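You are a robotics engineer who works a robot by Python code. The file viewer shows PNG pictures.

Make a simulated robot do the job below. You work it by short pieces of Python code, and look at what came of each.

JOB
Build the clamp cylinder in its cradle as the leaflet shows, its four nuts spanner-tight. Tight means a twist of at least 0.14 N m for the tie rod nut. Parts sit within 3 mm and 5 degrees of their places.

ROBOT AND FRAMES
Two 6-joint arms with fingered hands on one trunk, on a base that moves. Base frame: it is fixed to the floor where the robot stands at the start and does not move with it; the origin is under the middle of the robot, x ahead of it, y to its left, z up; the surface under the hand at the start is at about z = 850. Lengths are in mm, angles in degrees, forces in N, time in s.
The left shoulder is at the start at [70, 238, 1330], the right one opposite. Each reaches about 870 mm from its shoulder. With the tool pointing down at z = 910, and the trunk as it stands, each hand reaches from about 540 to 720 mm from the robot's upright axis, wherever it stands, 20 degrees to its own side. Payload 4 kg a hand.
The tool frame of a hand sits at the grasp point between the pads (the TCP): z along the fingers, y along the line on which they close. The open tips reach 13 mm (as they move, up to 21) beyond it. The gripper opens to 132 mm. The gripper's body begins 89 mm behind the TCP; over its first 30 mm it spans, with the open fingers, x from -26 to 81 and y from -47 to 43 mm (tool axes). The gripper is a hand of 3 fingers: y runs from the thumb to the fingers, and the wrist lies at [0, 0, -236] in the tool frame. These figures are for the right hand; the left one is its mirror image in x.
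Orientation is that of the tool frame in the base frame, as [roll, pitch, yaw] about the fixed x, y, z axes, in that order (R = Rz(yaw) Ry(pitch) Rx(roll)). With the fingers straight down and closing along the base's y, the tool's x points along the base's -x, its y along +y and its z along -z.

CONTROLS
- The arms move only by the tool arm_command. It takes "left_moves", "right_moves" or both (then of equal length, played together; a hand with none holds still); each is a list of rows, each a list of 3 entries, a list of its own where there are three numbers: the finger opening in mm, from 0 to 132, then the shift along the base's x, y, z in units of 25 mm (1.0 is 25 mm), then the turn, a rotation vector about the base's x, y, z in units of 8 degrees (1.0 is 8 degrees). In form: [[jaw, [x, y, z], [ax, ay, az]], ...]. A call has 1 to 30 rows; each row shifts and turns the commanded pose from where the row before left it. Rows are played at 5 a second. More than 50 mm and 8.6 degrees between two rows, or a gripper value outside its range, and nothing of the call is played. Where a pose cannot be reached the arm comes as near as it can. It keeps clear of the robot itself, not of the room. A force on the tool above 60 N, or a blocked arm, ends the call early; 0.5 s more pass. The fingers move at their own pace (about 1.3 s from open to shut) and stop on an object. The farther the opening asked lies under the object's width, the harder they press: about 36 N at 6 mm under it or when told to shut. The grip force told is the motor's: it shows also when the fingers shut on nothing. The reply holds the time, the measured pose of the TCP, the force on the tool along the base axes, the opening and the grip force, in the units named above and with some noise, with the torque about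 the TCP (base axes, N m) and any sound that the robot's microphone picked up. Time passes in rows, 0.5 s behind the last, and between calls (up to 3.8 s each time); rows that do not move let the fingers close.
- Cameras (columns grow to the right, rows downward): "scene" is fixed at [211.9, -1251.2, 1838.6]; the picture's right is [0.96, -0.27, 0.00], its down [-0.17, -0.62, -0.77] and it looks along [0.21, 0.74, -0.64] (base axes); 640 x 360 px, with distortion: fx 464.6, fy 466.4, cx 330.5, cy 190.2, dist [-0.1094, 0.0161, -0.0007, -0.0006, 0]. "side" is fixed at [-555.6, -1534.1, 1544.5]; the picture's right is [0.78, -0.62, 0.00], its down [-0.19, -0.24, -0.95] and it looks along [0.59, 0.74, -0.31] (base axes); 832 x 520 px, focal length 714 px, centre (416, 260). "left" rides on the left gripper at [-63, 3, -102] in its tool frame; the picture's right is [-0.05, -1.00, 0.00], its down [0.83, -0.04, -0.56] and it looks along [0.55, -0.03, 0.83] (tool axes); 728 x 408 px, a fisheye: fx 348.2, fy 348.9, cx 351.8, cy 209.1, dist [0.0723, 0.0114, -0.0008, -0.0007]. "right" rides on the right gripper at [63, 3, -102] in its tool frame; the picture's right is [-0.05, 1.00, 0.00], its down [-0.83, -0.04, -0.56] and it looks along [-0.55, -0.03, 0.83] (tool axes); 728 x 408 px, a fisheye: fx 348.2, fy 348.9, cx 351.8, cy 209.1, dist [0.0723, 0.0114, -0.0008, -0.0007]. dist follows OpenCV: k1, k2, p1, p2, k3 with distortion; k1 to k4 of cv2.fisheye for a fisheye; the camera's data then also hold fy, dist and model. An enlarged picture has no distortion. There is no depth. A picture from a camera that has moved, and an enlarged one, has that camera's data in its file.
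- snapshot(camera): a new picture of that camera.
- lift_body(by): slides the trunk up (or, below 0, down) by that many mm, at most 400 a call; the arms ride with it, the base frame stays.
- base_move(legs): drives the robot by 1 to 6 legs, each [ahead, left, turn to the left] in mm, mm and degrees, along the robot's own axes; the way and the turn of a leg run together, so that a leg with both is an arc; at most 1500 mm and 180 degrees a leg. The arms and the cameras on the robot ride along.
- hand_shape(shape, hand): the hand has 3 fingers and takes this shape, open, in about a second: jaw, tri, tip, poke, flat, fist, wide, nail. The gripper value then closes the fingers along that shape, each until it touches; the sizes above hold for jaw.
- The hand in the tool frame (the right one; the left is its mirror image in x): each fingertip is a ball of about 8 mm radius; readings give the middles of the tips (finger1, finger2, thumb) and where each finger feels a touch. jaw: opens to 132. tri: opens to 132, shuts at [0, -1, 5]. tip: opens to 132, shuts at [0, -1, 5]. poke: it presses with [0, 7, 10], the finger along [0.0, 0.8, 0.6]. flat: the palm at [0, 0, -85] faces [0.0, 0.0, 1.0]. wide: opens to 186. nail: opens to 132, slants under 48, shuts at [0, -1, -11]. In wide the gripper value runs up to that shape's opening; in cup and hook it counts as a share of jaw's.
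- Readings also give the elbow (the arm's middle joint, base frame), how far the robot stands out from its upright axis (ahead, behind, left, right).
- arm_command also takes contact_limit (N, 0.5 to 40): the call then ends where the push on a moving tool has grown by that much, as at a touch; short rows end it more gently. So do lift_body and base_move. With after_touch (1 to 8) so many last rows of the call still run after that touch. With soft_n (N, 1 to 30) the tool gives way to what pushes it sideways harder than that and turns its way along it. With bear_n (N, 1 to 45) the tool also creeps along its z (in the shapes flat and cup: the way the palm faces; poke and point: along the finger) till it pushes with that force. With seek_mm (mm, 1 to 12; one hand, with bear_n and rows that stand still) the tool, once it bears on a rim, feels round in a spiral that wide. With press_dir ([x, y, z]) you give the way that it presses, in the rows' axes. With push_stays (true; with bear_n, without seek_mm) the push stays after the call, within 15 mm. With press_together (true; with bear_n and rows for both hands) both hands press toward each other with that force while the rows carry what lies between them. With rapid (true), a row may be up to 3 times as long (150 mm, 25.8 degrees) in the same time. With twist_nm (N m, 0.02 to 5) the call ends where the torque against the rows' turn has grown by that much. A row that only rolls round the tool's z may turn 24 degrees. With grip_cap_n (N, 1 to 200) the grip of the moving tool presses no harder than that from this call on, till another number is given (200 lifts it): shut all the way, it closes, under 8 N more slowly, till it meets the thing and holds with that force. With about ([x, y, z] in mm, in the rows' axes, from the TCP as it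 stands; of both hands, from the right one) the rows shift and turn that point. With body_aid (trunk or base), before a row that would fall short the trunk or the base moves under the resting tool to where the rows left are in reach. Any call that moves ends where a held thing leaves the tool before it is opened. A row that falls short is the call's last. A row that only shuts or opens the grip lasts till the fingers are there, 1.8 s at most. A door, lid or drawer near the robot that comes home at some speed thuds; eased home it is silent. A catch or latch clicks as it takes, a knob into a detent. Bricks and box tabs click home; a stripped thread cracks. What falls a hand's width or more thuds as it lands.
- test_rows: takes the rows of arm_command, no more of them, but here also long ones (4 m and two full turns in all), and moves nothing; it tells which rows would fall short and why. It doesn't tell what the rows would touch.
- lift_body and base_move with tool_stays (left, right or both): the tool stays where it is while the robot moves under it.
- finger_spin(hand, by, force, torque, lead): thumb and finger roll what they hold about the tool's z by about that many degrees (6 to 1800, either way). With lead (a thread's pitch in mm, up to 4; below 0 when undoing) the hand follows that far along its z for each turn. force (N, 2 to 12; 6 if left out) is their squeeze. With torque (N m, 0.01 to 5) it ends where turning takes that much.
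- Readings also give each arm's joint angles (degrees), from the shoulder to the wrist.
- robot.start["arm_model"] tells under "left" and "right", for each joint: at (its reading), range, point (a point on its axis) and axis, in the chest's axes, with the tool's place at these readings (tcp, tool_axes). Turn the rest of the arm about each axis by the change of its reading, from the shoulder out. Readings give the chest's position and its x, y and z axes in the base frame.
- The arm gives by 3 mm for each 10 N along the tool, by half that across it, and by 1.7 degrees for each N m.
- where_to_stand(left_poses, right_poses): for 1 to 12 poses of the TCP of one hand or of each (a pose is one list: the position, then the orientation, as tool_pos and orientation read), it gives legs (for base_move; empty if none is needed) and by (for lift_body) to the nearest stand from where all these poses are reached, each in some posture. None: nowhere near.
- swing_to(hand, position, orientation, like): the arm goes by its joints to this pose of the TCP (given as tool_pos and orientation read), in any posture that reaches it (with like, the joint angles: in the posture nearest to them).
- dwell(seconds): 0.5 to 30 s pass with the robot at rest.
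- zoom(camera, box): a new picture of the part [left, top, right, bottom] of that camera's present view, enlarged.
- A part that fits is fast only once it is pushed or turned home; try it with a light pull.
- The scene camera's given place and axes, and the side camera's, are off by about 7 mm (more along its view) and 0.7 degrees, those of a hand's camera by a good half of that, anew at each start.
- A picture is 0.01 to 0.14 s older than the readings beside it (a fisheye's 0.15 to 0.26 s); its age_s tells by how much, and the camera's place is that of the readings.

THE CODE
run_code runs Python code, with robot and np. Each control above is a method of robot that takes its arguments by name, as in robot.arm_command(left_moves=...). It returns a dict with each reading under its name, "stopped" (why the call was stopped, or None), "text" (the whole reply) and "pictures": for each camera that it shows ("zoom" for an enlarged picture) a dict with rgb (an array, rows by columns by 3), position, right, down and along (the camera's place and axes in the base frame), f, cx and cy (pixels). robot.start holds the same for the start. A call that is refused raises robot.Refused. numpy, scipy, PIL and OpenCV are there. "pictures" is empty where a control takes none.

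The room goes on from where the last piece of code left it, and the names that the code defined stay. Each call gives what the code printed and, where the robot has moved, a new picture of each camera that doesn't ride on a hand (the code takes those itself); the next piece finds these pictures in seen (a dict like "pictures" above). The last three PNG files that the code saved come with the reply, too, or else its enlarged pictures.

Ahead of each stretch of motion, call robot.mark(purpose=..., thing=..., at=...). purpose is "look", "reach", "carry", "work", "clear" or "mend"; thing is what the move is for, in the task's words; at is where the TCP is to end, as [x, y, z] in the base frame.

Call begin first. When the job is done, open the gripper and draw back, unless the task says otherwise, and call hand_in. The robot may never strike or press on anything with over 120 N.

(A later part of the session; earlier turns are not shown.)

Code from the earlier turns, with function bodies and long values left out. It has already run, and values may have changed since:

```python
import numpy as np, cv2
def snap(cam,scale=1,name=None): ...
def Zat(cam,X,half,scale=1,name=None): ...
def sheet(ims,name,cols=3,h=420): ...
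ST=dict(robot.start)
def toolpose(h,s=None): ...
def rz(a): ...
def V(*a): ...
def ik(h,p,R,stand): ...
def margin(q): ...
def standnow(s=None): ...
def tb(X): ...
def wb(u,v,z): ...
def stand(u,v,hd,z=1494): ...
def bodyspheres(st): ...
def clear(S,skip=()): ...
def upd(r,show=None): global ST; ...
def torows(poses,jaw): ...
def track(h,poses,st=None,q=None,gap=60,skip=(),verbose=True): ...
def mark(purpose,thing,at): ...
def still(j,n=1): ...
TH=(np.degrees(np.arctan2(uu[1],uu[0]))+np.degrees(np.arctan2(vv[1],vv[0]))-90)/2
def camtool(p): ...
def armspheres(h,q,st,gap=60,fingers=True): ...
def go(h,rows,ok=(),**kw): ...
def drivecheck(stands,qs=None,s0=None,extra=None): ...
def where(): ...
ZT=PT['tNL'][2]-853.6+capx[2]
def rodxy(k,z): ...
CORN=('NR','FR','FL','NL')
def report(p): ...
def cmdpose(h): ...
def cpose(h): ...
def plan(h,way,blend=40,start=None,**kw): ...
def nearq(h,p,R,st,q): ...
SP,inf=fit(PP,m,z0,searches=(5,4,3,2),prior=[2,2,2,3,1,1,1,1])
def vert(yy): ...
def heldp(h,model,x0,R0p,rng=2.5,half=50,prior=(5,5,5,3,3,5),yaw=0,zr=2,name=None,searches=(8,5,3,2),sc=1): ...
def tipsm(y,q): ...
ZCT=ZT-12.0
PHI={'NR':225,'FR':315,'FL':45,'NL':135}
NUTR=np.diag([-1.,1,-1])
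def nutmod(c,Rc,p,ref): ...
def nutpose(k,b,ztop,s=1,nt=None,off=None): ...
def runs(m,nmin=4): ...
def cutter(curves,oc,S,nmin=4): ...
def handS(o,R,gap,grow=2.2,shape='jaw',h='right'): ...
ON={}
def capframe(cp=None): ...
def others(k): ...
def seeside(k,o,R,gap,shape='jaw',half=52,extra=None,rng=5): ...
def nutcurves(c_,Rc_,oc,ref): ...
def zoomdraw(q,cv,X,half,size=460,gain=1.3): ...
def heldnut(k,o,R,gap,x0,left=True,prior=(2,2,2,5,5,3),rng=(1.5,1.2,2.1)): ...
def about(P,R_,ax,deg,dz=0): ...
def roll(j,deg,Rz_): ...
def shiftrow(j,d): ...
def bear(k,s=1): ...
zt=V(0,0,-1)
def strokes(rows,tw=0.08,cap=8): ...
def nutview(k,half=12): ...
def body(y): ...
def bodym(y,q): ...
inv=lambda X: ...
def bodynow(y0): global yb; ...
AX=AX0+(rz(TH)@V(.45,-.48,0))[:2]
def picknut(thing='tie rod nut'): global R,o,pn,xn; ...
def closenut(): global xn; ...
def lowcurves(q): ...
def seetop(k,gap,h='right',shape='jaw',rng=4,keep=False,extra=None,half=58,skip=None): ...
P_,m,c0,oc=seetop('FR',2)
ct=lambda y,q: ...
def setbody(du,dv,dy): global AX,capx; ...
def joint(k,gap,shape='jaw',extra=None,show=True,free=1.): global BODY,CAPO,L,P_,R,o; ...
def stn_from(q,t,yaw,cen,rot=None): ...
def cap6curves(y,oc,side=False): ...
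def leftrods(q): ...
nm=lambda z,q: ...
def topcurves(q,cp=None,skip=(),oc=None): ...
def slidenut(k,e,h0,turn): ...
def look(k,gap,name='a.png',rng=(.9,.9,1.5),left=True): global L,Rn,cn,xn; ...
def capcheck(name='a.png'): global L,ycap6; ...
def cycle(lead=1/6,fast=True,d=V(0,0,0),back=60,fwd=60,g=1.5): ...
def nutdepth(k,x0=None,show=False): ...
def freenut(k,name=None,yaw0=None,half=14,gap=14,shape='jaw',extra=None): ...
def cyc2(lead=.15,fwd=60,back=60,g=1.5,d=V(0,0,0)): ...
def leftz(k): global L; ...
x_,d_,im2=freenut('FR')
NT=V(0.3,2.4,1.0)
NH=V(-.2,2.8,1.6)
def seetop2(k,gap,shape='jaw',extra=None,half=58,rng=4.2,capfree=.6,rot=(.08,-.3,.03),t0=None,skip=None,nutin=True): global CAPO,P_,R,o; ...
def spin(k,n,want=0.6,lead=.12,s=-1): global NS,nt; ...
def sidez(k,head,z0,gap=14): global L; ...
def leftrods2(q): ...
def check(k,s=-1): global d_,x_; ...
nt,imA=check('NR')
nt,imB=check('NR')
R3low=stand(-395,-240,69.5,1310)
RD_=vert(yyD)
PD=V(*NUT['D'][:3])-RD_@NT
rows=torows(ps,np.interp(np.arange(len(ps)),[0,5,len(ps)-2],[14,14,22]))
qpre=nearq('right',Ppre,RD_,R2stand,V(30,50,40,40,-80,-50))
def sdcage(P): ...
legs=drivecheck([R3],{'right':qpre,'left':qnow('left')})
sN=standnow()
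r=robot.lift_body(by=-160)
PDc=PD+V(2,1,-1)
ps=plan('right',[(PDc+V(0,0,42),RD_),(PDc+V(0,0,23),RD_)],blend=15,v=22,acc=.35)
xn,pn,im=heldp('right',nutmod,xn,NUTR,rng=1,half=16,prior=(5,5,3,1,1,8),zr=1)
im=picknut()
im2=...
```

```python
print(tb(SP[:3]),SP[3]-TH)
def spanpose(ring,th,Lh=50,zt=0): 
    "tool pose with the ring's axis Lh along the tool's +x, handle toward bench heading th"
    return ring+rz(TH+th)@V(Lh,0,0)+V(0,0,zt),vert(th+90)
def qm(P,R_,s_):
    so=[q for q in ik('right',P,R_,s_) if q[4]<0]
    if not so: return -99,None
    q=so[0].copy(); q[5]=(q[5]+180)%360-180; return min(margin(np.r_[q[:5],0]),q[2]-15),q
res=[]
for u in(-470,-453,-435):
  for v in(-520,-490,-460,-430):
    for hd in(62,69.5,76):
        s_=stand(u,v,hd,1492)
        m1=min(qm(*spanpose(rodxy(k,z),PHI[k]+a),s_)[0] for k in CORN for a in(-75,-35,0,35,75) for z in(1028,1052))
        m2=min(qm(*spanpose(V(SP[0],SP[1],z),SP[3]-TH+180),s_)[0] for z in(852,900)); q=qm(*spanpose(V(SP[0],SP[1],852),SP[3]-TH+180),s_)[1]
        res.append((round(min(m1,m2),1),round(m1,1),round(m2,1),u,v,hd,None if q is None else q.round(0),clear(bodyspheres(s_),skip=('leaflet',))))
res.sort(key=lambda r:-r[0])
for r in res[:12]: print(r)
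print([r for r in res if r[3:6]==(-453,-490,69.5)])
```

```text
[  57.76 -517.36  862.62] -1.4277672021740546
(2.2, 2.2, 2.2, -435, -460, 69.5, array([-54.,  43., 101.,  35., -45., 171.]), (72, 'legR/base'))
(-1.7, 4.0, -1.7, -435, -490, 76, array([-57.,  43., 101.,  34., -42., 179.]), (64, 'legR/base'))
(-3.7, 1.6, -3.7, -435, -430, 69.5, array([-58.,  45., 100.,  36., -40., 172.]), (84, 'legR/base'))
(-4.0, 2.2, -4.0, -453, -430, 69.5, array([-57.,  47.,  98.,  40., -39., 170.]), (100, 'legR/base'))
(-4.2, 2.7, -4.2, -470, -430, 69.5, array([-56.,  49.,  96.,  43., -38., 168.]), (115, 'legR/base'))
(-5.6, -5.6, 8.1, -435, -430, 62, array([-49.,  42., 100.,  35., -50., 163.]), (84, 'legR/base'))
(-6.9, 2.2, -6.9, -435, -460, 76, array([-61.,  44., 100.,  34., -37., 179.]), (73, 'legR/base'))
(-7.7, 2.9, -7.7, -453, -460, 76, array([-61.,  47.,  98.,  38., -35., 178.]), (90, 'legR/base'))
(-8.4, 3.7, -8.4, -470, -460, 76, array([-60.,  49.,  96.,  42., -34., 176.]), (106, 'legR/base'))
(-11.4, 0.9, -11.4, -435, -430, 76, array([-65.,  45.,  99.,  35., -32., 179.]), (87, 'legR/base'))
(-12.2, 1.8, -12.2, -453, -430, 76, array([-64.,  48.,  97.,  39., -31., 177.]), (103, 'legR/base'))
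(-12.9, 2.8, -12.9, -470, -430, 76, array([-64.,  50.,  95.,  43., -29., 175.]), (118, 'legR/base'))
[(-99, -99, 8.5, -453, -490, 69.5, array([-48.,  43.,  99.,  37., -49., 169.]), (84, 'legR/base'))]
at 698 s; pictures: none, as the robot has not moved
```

```python
SPO=V(*SP[:2],0)+rz(SP[3])@V(-149,0,0); print(tb(SPO))
def qm2(P,R_,s_):
    so=[q for q in ik('right',P,R_,s_) if q[4]<0]
    if not so: return -99,None
    q=so[0].copy(); q[5]=(q[5]+180)%360-180; return min(margin(q),q[2]-15),q
for u,v,hd in((-453,-490,69.5),(-440,-475,69.5),(-435,-460,66),(-435,-450,64),(-445,-465,66)):
    s_=stand(u,v,hd,1492); out=[]
    for k in CORN:
        A=np.arange(-110,111,10); ok=[min(qm2(*spanpose(rodxy(k,z),PHI[k]+a,48),s_)[0] for z in(1030,1045))>3 for a in A]
        out.append((k,[(int(PHI[k]+A[i]),int(PHI[k]+A[j-1])) for i,j in runs(ok,1)]))
    m2=[qm2(*spanpose(SPO+V(0,0,z),SP[3]-TH,48),s_) for z in(852,900)]
    print((u,v,hd),out,[(round(a,1),None if b is None else b.round(0)) for a,b in m2],clear(bodyspheres(s_),skip=('leaflet',)), 'nutFL',qm2(*nutpose('FL',100,ZT+19,-1,NH),s_)[1].round(0))
```

```text
[ -91.19 -513.64    0.  ]
(-453, -490, 69.5) [('NR', [(115, 145), (175, 335)]), ('FR', [(205, 425)]), ('FL', [(-65, -5), (145, 145)]), ('NL', [(125, 145), (175, 245)])] [(16.1, array([-50.,  35., 105.,  28., -53.,  -9.])), (8.5, array([-57.,  46., 115.,  29., -53.,   4.]))] (84, 'legR/base') nutFL [ 49.   3.  44.   2. -93. -58.]
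(-440, -475, 69.5) [('NR', [(115, 145), (175, 335)]), ('FR', [(205, 425)]), ('FL', [(-65, 25), (115, 145)]), ('NL', [(25, 145), (185, 245)])] [(13.3, array([-53.,  34., 106.,  26., -51.,  -8.])), (5.6, array([-60.,  45., 116.,  27., -51.,   5.]))] (73, 'legR/base') nutFL [ 43.   3.  54.   2. -97. -57.]
(-435, -460, 66) [('NR', [(235, 335)]), ('FR', [(205, 425)]), ('FL', [(-65, 25), (105, 145)]), ('NL', [(25, 85)])] [(14.6, array([-51.,  33., 106.,  25., -53., -12.])), (7.3, array([-59.,  44., 116.,  27., -53.,  -0.]))] (73, 'legR/base') nutFL [ 43.  -1.  55.  -1. -98. -58.]
(-435, -450, 64) [('NR', [(255, 335)]), ('FR', [(205, 425)]), ('FL', [(-65, 25), (105, 125)]), ('NL', [(25, 65)])] [(15.3, array([-51.,  33., 106.,  25., -53., -14.])), (8.0, array([-58.,  44., 116.,  27., -54.,  -2.]))] (77, 'legR/base') nutFL [ 43.  -3.  55.  -2. -98. -59.]
(-445, -465, 66) [('NR', [(115, 115), (225, 335)]), ('FR', [(205, 425)]), ('FL', [(-65, 5), (125, 145)]), ('NL', [(25, 45), (95, 105), (235, 245)])] [(15.8, array([-50.,  34., 105.,  27., -53., -12.])), (8.4, array([-58.,  45., 116.,  28., -53.,  -0.]))] (82, 'legR/base') nutFL [ 45.  -0.  50.  -0. -96. -59.]
at 698 s; pictures: none, as the robot has not moved
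```

```python
mark('carry','tie rod nut',nutpose('FL',82,ZT+6,-1,NH)[0])
r=robot.lift_body(by=160); upd(r); print(where(), ST['right_finger_gap'], ST.get('right_touch'))
R4=stand(-439,-473,69.5,1492); legs=drivecheck([R4])
r=robot.base_move(legs=legs); upd(r); print(where(), r['stopped'], ST['right_finger_gap'], ST.get('right_touch')); st=standnow()
sheet([nutview(0,16),Zat('left',V(*AX,ZCT),100)['rgb']],'a.png',2,460)
```

```text
stopped: None | right_touch: [[6.1, 4.0, 4.5], [-5.8, 5.1, 4.6], [0.0, -4.4, 3.4]]
[-390.57 -232.13 1491.4    69.5 ] 4.9 [[6.1, 4.0, 4.5], [-5.8, 5.1, 4.6], [0.0, -4.4, 3.4]]
  legs [[-242.6, -39.0, 0.0]] {'left': (233, 'bench3/upper'), 'right': (44, 'wallB/cam'), 'body': (73, 'legR/base')}
   stopped: None | right_touch: [[5.7, 4.6, 4.6], [-6.4, 4.0, 5.1], [0.3, -4.5, 3.6]]
[-438.61 -471.82 1491.8    69.2 ] None 4.9 [[5.7, 4.6, 4.6], [-6.4, 4.0, 5.1], [0.3, -4.5, 3.6]]
at 703 s; pictures: scene, side, a.png
```

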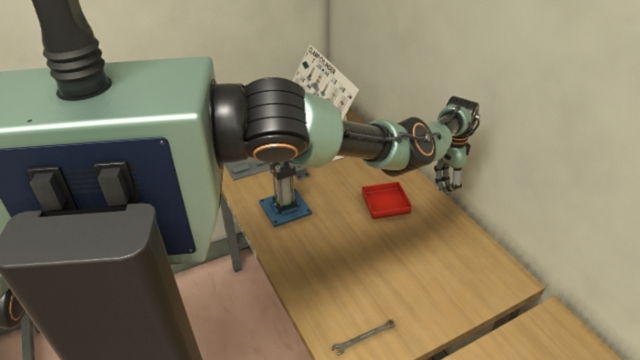

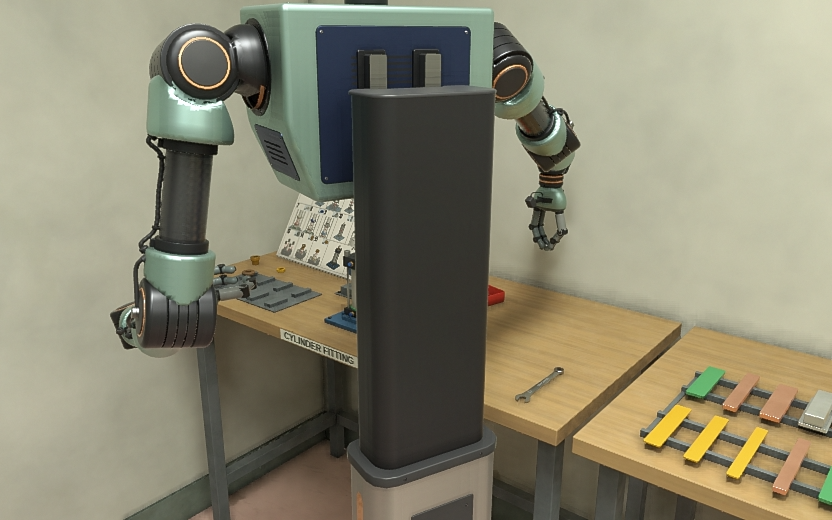

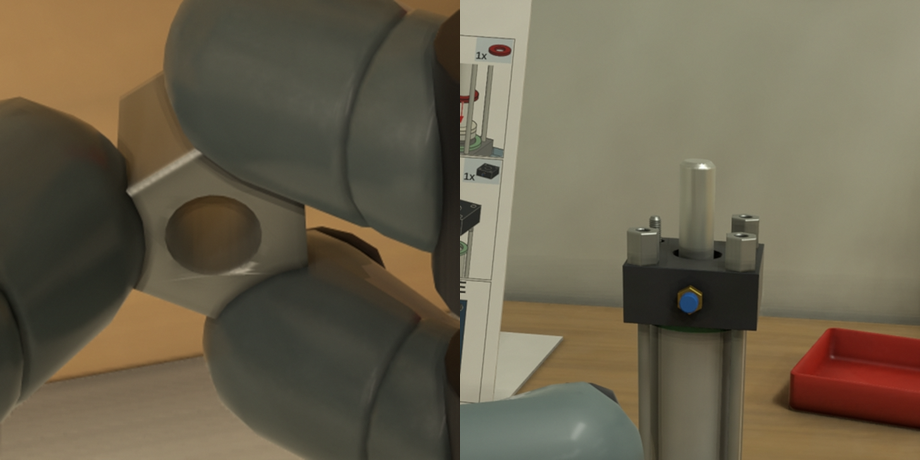

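```python
OFFC=rz(TH)@V(2.0,1.8,-2.3); NH=V(-.2,2.4,2.0)
P0,R0=cpose('right'); E=nutpose('FL',103,ZT+20,-1,NH)
way=[(wb(130,-20,1066),vert(112)),(wb(52,30,1066),E[1]),(E[0]+rz(TH)@V(3,3,5),E[1]),E]
ps=plan('right',way,blend=[70,20,5],v=30,acc=.25); track('right',ps,gap=6,skip=('table','nuts','cage')); rows=torows(ps,0)+still(0,3); print(len(rows))
go('right',rows)
xn=np.r_[NH,0,0,0]; look('FL',3,rng=(.9,.9,1.5)); print(bear('FL',-1))
```

```text
20 rows; q min [ 30.   2.  30.   2. -98. -55.] max [ 48.  48.  58.  39. -81. -45.] end [ 43.   2.  55.   2. -98. -54.] margin 12.8 max step 5.0 clear (7, 'prod/finger')
23
t=708.3 right tb=[  26.42   19.14 1055.1 ] pos=[386.6, -137.7, 1055.1] ori=[179.8, -0.1, -135.5] F=[0.6, 0.4, -0.7] T=[-0.01, -0.01, 0.0] gap=3.4 grip=5.5 q=[ 42.   3.  58.   2. -99. -54.]
   stopped: None | left_mean force: [0.04, 0.05, 0.07] | right_mean force: [0.02, -0.12, -0.48] | right_touch: [[5.8, 4.2, 4.9], [-6.4, 4.8, 5.1], [-0.5, -3.4, 3.8]] | right joints allow a turn about the tool's z of: [220.0, -110.0]
  stn [ 3.33 -1.09 -4.69  0.08 -0.3   0.03] cap [ 0.38 -0.66  0.   -0.45] med 0.21
  tool by camera tb [  22.26   19.69 1058.26] [-179.92   -0.13 -148.08] reading tb [  26.42   19.14 1055.1 ]
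  station [ 0.95 -0.76 -1.46  0.43 -0.02  0.01] med 0.4
  nut in tool [ 0.21  1.64  2.26  2.02 -0.18 -1.66] med 0.57 | bottom - rod tip [-0.53  0.37  5.18] top [-0.82  0.79 19.17]
  tool [ 0.23 -0.48 21.43] cmd-vision [ 2.79  0.1  -1.57]
103.00471268879498
at 708 s; pictures: scene, side, a.png
```

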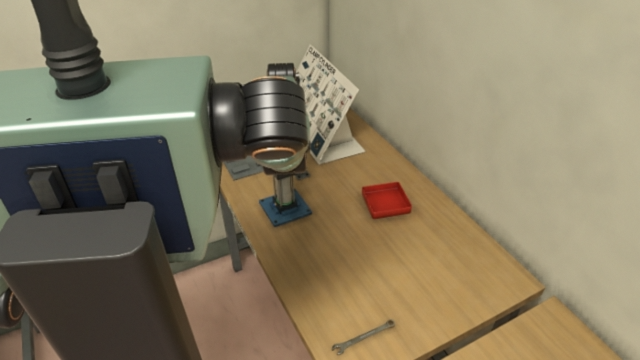

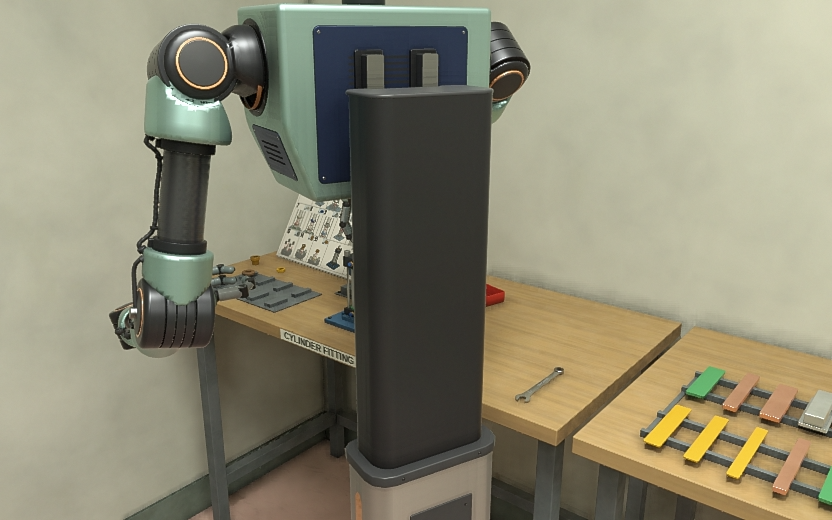

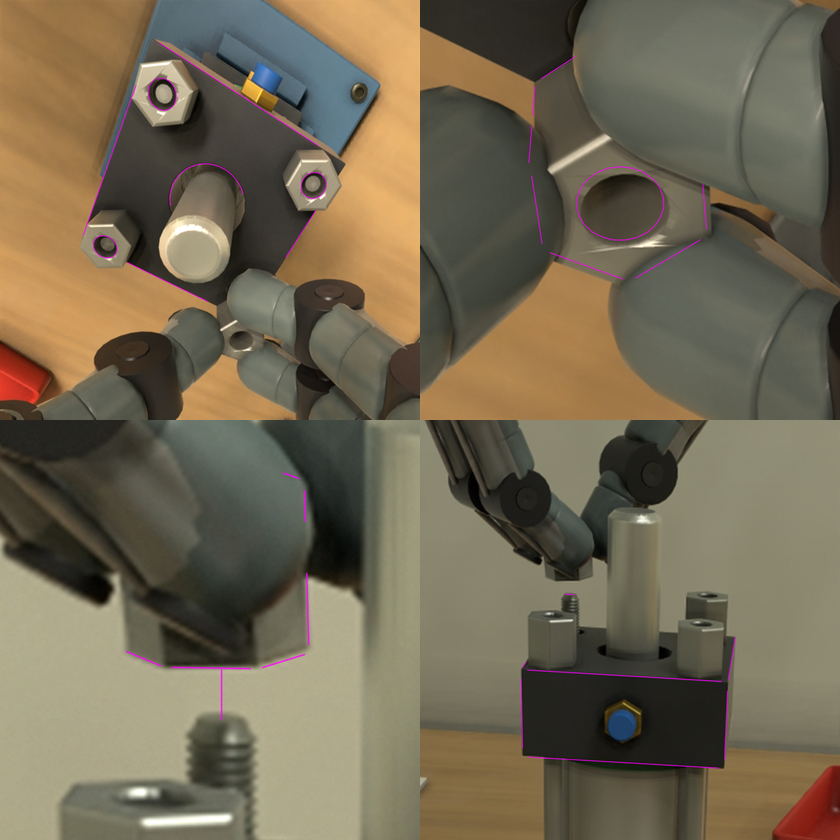

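```python
OFFC=rz(TH)@V(2.6,.6,-1.8)
slidenut('FL',(-.55,.4),5.2,21)
print(bear('FL',-1)); look('FL',3)
```

```text
25
t=713.3 right tb=[  25.67   20.84 1042.8 ] pos=[385.5, -136.2, 1042.8] ori=[179.9, 0.2, -114.4] F=[0.4, -1.6, 0.8] T=[0.0, -0.01, -0.01] gap=3.2 grip=5.5 q=[ 41.   2.  56.   2. -97. -75.]
   stopped: stopped in row 22 (right hand): the force on the tool changed by as much as was asked; the commanded pose now lies on the row's line, as far along as the tool got | right_touch: [[5.9, 5.1, 4.7], [-6.3, 5.3, 5.1], [-0.6, -3.5, 3.6]] | right joints allow a turn about the tool's z of: [240.0, -90.0] | stopped in row 22 (right hand): the force on the tool changed by as much as was asked; the commanded pose now lies on the row's line, as far along as the tool got
81.9040145562081
  stn [ 3.42  0.02 -3.03  0.08 -0.25 -0.04] cap [ 0.46 -0.77  0.   -0.27] med 0.25
  tool by camera tb [  23.55   19.06 1045.02] [-179.9     0.07 -127.02] reading tb [  25.67   20.84 1042.8 ]
  station [ 2.4   0.4  -2.32  0.54 -0.13 -0.07] med 0.48
  nut in tool [ 0.3   1.99  1.5  -0.04 -0.55 -2.85] med 0.71 | bottom - rod tip [-0.14 -0.05 -7.31] top [-0.24 -0.16  6.69]
  tool [ 1.53 -1.12  8.19] cmd-vision [ 2.63  0.97 -3.32]
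at 713 s; pictures: scene, side, a.png
```

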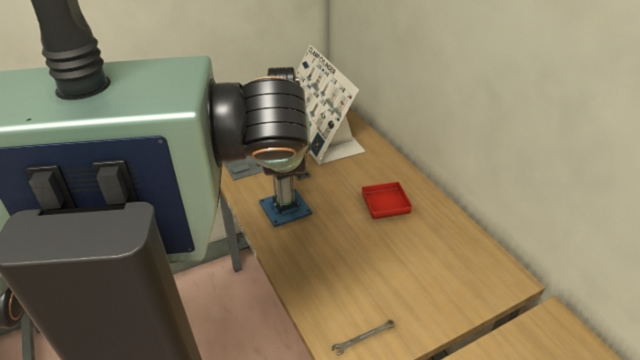

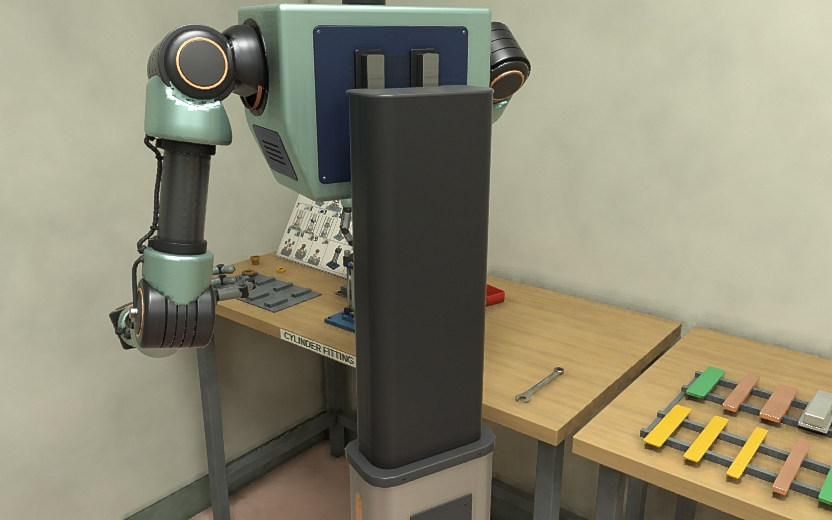

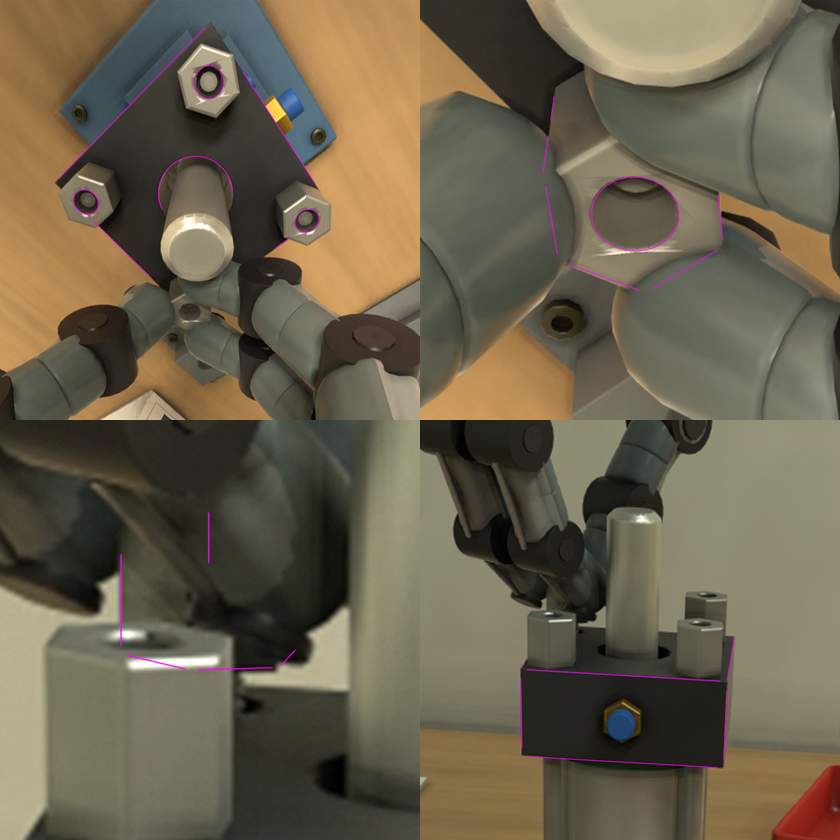

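```python
NA=V(-.1,2.4,1.2); Z0=ZT+5.85
mark('work','tie rod nut',cmdpose('right')-V(0,0,5))
first=[roll(0,a,zt) for a in(8,21,21,8)]+cyc2(2.2)[5:]
strokes(first+cyc2(.12)+cyc2(.12),tw=.1,cap=8); NS=3
nt,imA=check('FL')
imB=spin('FL',6,0.); sheet([imA,imB],'a.png',1,420)
```

```text
t=723.2 right tb=[  25.61   19.63 1039.6 ] pos=[385.7, -137.4, 1039.6] ori=[179.9, -0.1, -112.3] F=[0.0, 0.1, -0.2] T=[0.03, -0.01, 0.0] gap=14.1 grip=0.1 q=[ 41.   3.  56.   2. -97. -77.]
   stopped: None | right joints allow a turn about the tool's z of: [250.0, -90.0]
  stn [ 4.97  0.63 -2.47  0.08 -0.74  0.69] cap [ 0.47 -0.79  0.   -0.29] med 0.22
  tool by camera tb [  22.79   18.97 1041.79] [-179.85   -0.12 -125.76] reading tb [  25.61   19.63 1039.6 ]
   FL offset [0.48 0.44 0.  ] corner heading 2.9 tip under the top 6.4 in tool [-1.17  1.19 -0.4 ] 0.58
  station [ 0.42 -2.86  0.25  0.23  0.03 -0.01] med 0.52
Traceback (most recent call last):
  File "code286", line 5, in <module>
    nt,imA=check('FL')
           ~~~~~^^^^^^
  File "code269", line 15, in check
    ON[k]=max(ZCT+14,Z0-NS/6); im=seetop2(k,14,capfree=.1,skip=(k,),nutin=True); x_,d_,im2=freenut(k); z,im3=sidez(k,x_[2],ON[k])
                                                                                                             ~~~~~^^^^^^^^^^^^^^^
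  File "code269", line 6, in sidez
    x=coarse([q],m,V(z0,0),{0:(1.5,.15),1:(.6,.3)}); x,inf=fit([q],m,x,searches=(3,2),prior=[1,.4]); print('   side:',k,'top over nominal',round(x[0]-ZCT-14,2),round(x[1],2),round(inf['med'],2))
ValueError: need at least one array to concatenate
at 723 s; pictures: scene, side, 1632_zoom.png, 1634_zoom.png, 1635_zoom.png
```

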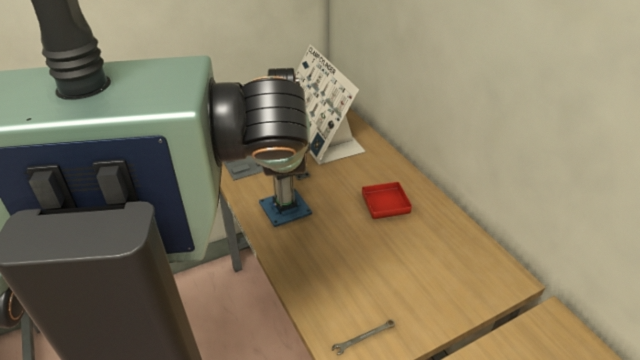

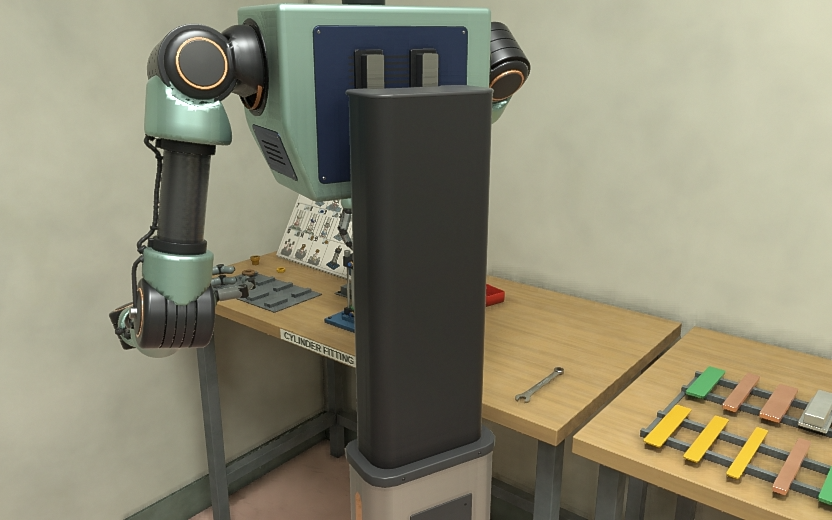

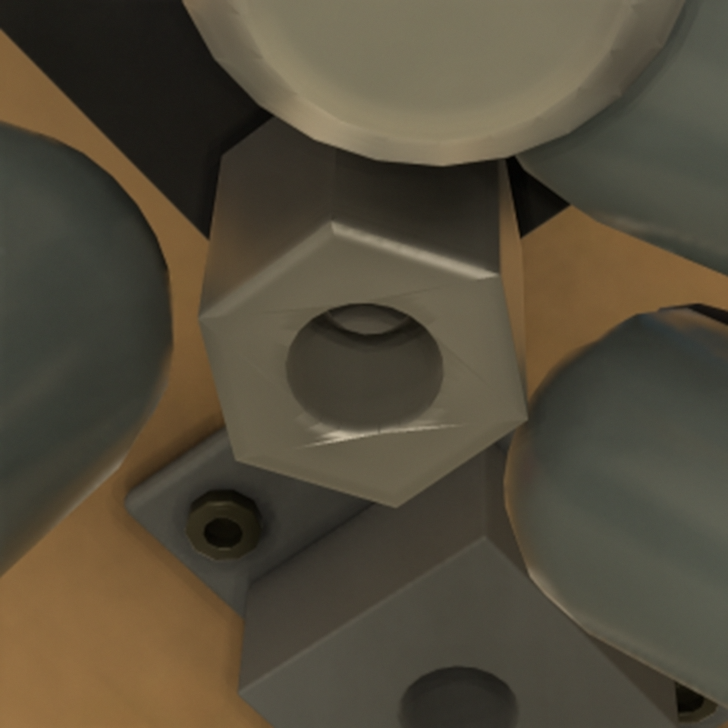

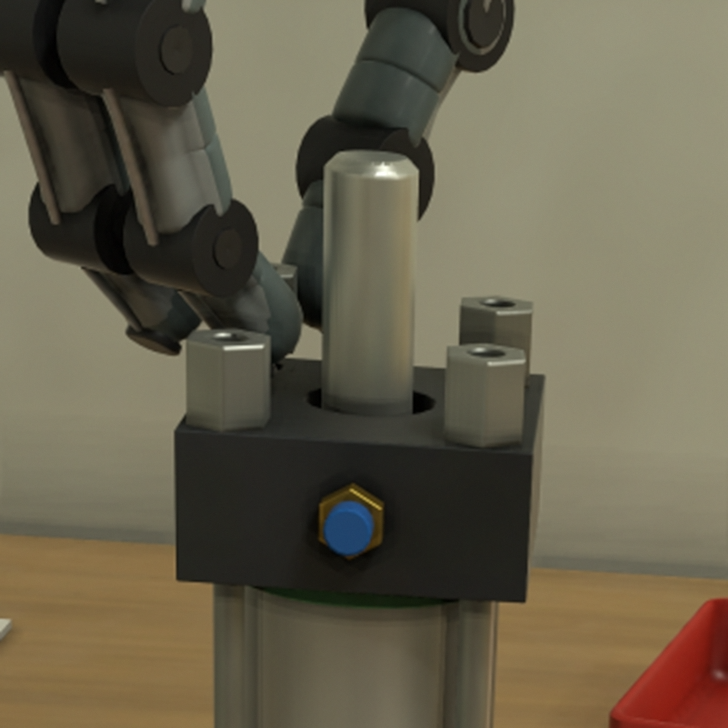

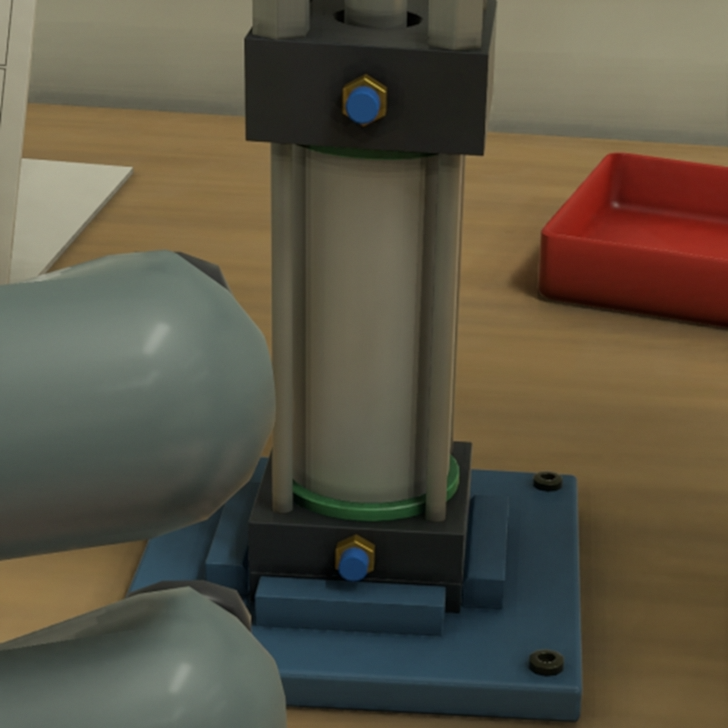

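```python
def check(k,s=-1):
    global x_,d_
    ON[k]=max(ZCT+14,Z0-NS/6); im=seetop2(k,14,capfree=.1,skip=(k,),nutin=True); x_,d_,im2=freenut(k)
    o,R=camtool(P_[0]); nt=R.T@(rodxy(k,ON[k])+V(x_[0],x_[1],0)-o); print('  NS',NS,'expected tip depth',round(ON[k]-ZT,2),'b',round(bear(k,s),1),'nut in tool',nt)
    return nt,im2
Z0=ZT+6.6; nt,imA=check('FL')
imB=spin('FL',6,0.); imC=spin('FL',6,0.2); sheet([imA,imB,imC],'a.png',3,420)
```

```text
stn [ 4.96  0.63 -2.43  0.08 -0.73  0.68] cap [ 0.48 -0.79  0.   -0.27] med 0.23
  tool by camera tb [  22.79   18.99 1041.76] [-179.85   -0.12 -125.75] reading tb [  25.61   19.63 1039.6 ]
   FL offset [0.13 0.05 0.  ] corner heading 0.2 tip under the top 6.3 in tool [-0.63  1.23 -1.17] 0.78
  NS 3 expected tip depth 6.1 b 79.8 nut in tool [-0.63  1.23 -1.17]
t=733.2 right tb=[  25.89   19.98 1039.4 ] pos=[385.9, -137.0, 1039.4] ori=[179.9, 0.0, -112.2] F=[0.8, 0.0, 0.2] T=[-0.02, -0.02, -0.02] gap=13.3 grip=0.1 q=[ 41.   3.  55.   2. -96. -78.]
   stopped: None | right joints allow a turn about the tool's z of: [250.0, -90.0]
t=743.6 right tb=[  25.86   19.37 1039.6 ] pos=[386.0, -137.6, 1039.6] ori=[-179.9, 0.1, -112.3] F=[-0.9, 0.2, 0.4] T=[-0.01, -0.03, 0.05] gap=13.3 grip=0.1 q=[ 41.   2.  55.   2. -96. -78.]
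   stopped: None | right joints allow a turn about the tool's z of: [250.0, -90.0]
  stn [ 3.55 -1.99 -4.66  0.08 -0.2  -0.13] cap [-0.99 -2.35  0.    3.97] med 0.29
  tool by camera tb [  19.75   18.23 1042.28] [-179.76    0.1  -124.63] reading tb [  25.86   19.37 1039.6 ]
   FL offset [0.54 0.77 0.  ] corner heading 1.9 tip under the top 2.65 in tool [-3.83 -0.77  0.36] 0.8
  NS 9 expected tip depth 5.1 b 79.8 nut in tool [-3.83 -0.77  0.36]
t=754.2 right tb=[  27.93   19.93 1039.8 ] pos=[387.9, -136.6, 1039.8] ori=[179.8, 0.1, -112.2] F=[0.1, -0.3, -0.3] T=[0.02, -0.01, 0.03] gap=14.3 grip=0.0 q=[ 41.   3.  55.   2. -96. -78.]
   stopped: None | right joints allow a turn about the tool's z of: [250.0, -90.0]
t=765.3 right tb=[  28.43   20.34 1040.1 ] pos=[388.3, -136.1, 1040.1] ori=[180.0, -0.1, -112.2] F=[0.3, -0.2, 0.1] T=[-0.01, -0.02, 0.0] gap=13.7 grip=0.0 q=[ 42.   3.  54.   2. -96. -78.]
   stopped: None | right joints allow a turn about the tool's z of: [250.0, -90.0]
  stn [ 5.89  0.2  -4.62  0.08 -0.63  0.53] cap [ 0.46 -0.83  0.   -0.28] med 0.2
  tool by camera tb [  25.19   19.31 1041.67] [-179.92   -0.19 -125.48] reading tb [  28.43   20.34 1040.1 ]
   FL offset [0.13 0.05 0.  ] corner heading 3.1 tip under the top 4.35 in tool [1.02 2.99 0.74] 0.84
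  NS 15 expected tip depth 4.1 b 79.7 nut in tool [1.02 2.99 0.74]
at 765 s; pictures: scene, side, a.png
```

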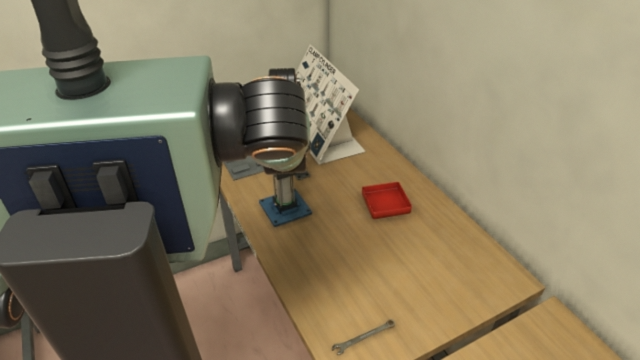

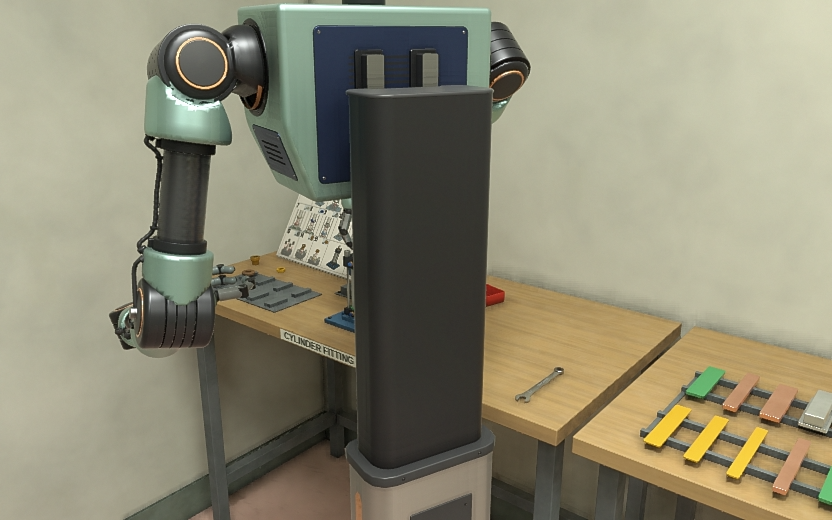

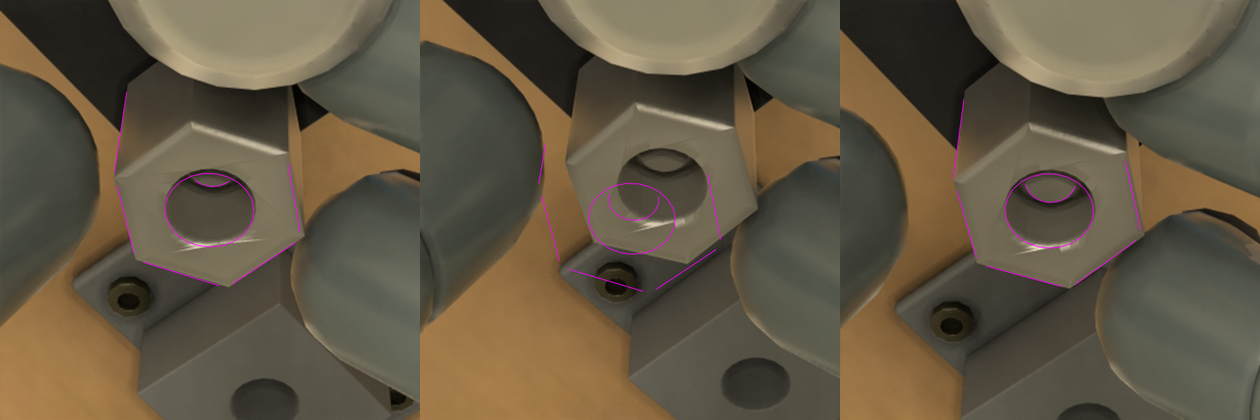

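```python
imB=spin('FL',9,0.3,lead=.14); sheet([imB],'a.png',3,420)
```

```text
t=776.3 right tb=[  27.73   19.98 1040.  ] pos=[387.7, -136.6, 1040.0] ori=[179.9, -0.3, -112.6] F=[0.3, -1.8, 0.2] T=[0.0, -0.05, -0.01] gap=13.6 grip=0.0 q=[ 42.   3.  54.   2. -96. -77.]
   stopped: None | right joints allow a turn about the tool's z of: [250.0, -90.0]
t=786.9 right tb=[  28.35   19.53 1038.5 ] pos=[388.4, -136.9, 1038.5] ori=[179.9, 0.1, -112.3] F=[0.8, 0.0, -0.6] T=[0.02, 0.01, 0.0] gap=13.6 grip=0.0 q=[ 42.   3.  55.   2. -96. -78.]
   stopped: None | right joints allow a turn about the tool's z of: [250.0, -90.0]
t=797.9 right tb=[  29.11   19.26 1038.3 ] pos=[389.2, -137.0, 1038.3] ori=[179.9, -0.1, -112.1] F=[0.3, 0.8, 0.8] T=[0.0, -0.01, 0.03] gap=14.0 grip=0.1 q=[ 42.   3.  54.   2. -96. -78.]
   stopped: None | right joints allow a turn about the tool's z of: [250.0, -90.0]
  stn [ 5.6  -1.91 -3.36  0.09 -1.79  2.27] cap [ 0.48 -0.78  0.   -0.27] med 0.2
  tool by camera tb [  25.63   17.95 1040.68] [-179.77   -0.16 -127.49] reading tb [  29.11   19.26 1038.3 ]
   FL offset [0.18 0.1  0.  ] corner heading 2.9 tip under the top 2.9 in tool [0.23 4.14 1.23] 1.15
  NS 24 expected tip depth 2.6 b 79.6 nut in tool [0.23 4.14 1.23]
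at 798 s; pictures: scene, side, a.png
```

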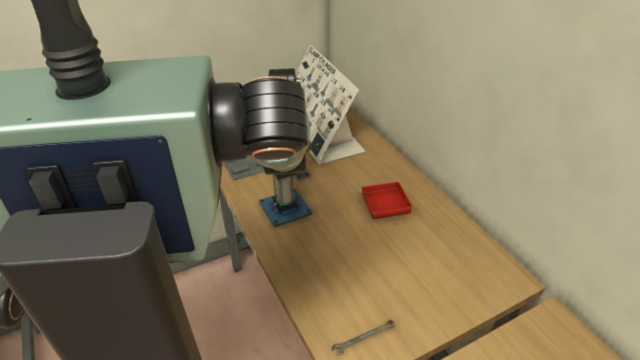

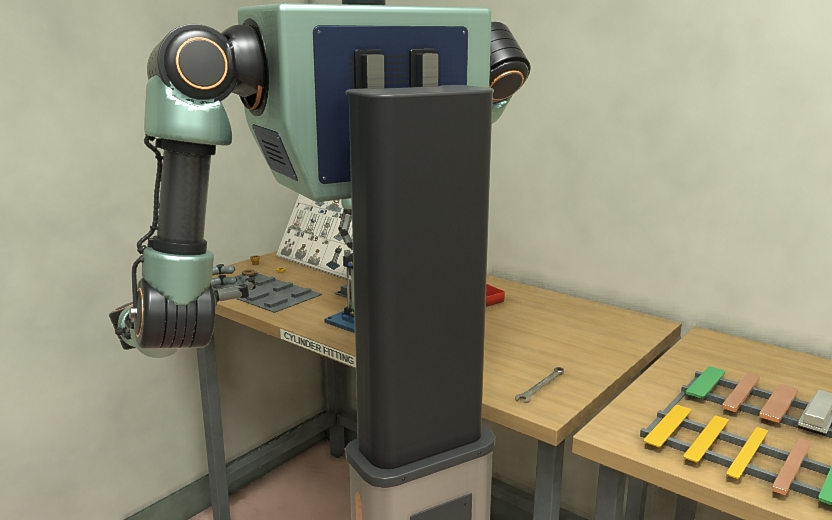

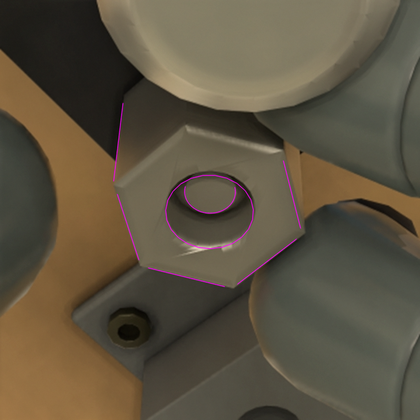

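```python
o,R=camtool(P_[0])
strokes([shiftrow(14,R@V(0,.9,.4))]+cyc2(.05)+cyc2(.05)+cyc2()[:6],tw=.1,cap=8); NS+=3
nt,imB=check('FL'); sheet([imB,leftz('FL')],'a.png',2,440)
```

```text
t=807.7 right tb=[  25.61   19.63 1039.1 ] pos=[385.7, -137.4, 1039.1] ori=[179.8, 0.0, -172.5] F=[0.1, 0.3, -0.3] T=[0.02, 0.01, -0.03] gap=14.1 grip=0.2 q=[ 41.   2.  56.   2. -96. -17.]
   stopped: None | right joints allow a turn about the tool's z of: [190.0, -150.0]
  stn [-0.88 -1.64 -2.51  0.08 -0.04 -0.36] cap [ 0.07 -0.3   0.   -0.47] med 0.43
  tool by camera tb [  23.72   17.95 1040.76] [-179.95   -0.01  175.2 ] reading tb [  25.61   19.63 1039.1 ]
   FL offset [ 0.09 -0.04  0.  ] corner heading 2.8 tip under the top 2.85 in tool [1.78 2.04 1.83] 0.74
  NS 27 expected tip depth 2.1 b 140.0 nut in tool [1.78 2.04 1.83]
  station [ 0.15  0.32  4.49  0.56  0.08 -0.26] med 0.33
at 808 s; pictures: scene, side, a.png
```

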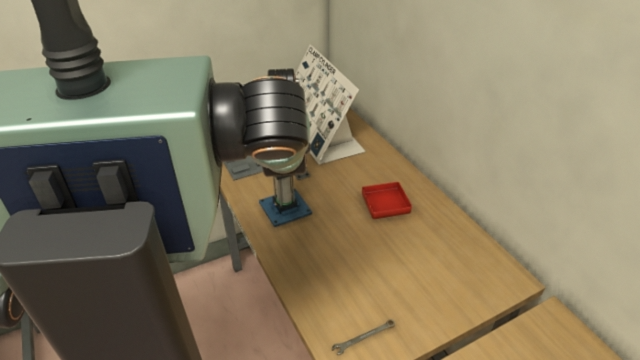

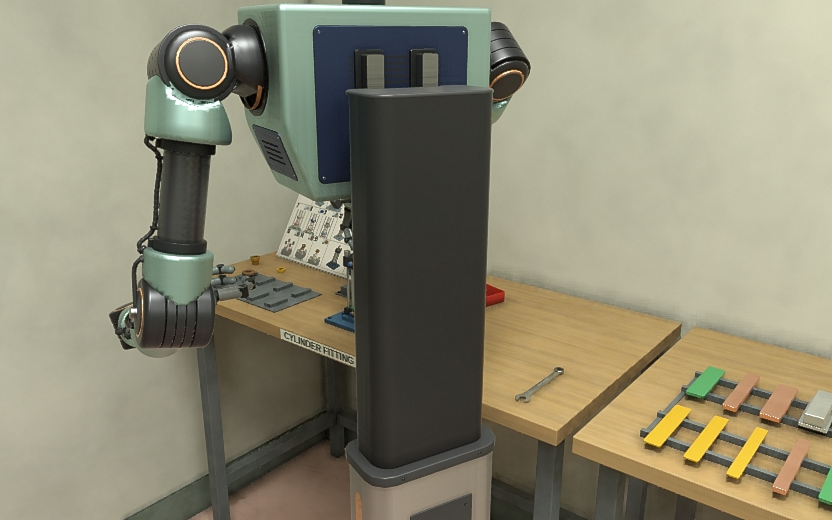

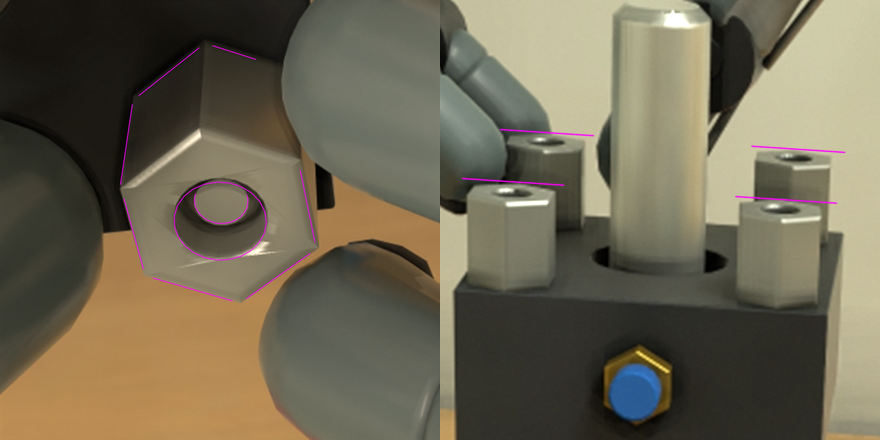

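```python
o,R=camtool(P_[0])
strokes(cyc2(.7,d=R@V(.7,0,0))[6:]+cyc2(.05)+cyc2()[:6],tw=.1,cap=8); NS+=2
nt,imB=check('FL'); sheet([imB,leftz('FL')],'a.png',2,440)
```

```text
t=814.8 right tb=[  23.01   19.9  1035.7 ] pos=[383.1, -137.7, 1035.7] ori=[-179.7, 0.2, -172.4] F=[-0.9, -0.6, 0.2] T=[0.0, 0.0, 0.01] gap=13.2 grip=0.1 q=[ 41.   2.  55.   1. -96. -17.]
   stopped: None | right joints allow a turn about the tool's z of: [190.0, -150.0]
  stn [-0.08 -1.24 -4.09  0.08 -0.04 -0.35] cap [ 0.05 -0.31  0.   -0.46] med 0.33
  tool by camera tb [  21.35   18.46 1038.19] [-179.43    0.15  175.28] reading tb [  23.01   19.9  1035.7 ]
   FL offset [-0.07 -0.08  0.  ] corner heading 52.3 tip under the top 2.3 in tool [-0.47  1.67 -0.66] 0.56
  NS 29 expected tip depth 2.0 b 139.9 nut in tool [-0.47  1.67 -0.66]
  station [-0.29 -0.    4.89  0.53  0.13 -0.22] med 0.33
at 815 s; pictures: scene, side, a.png
```

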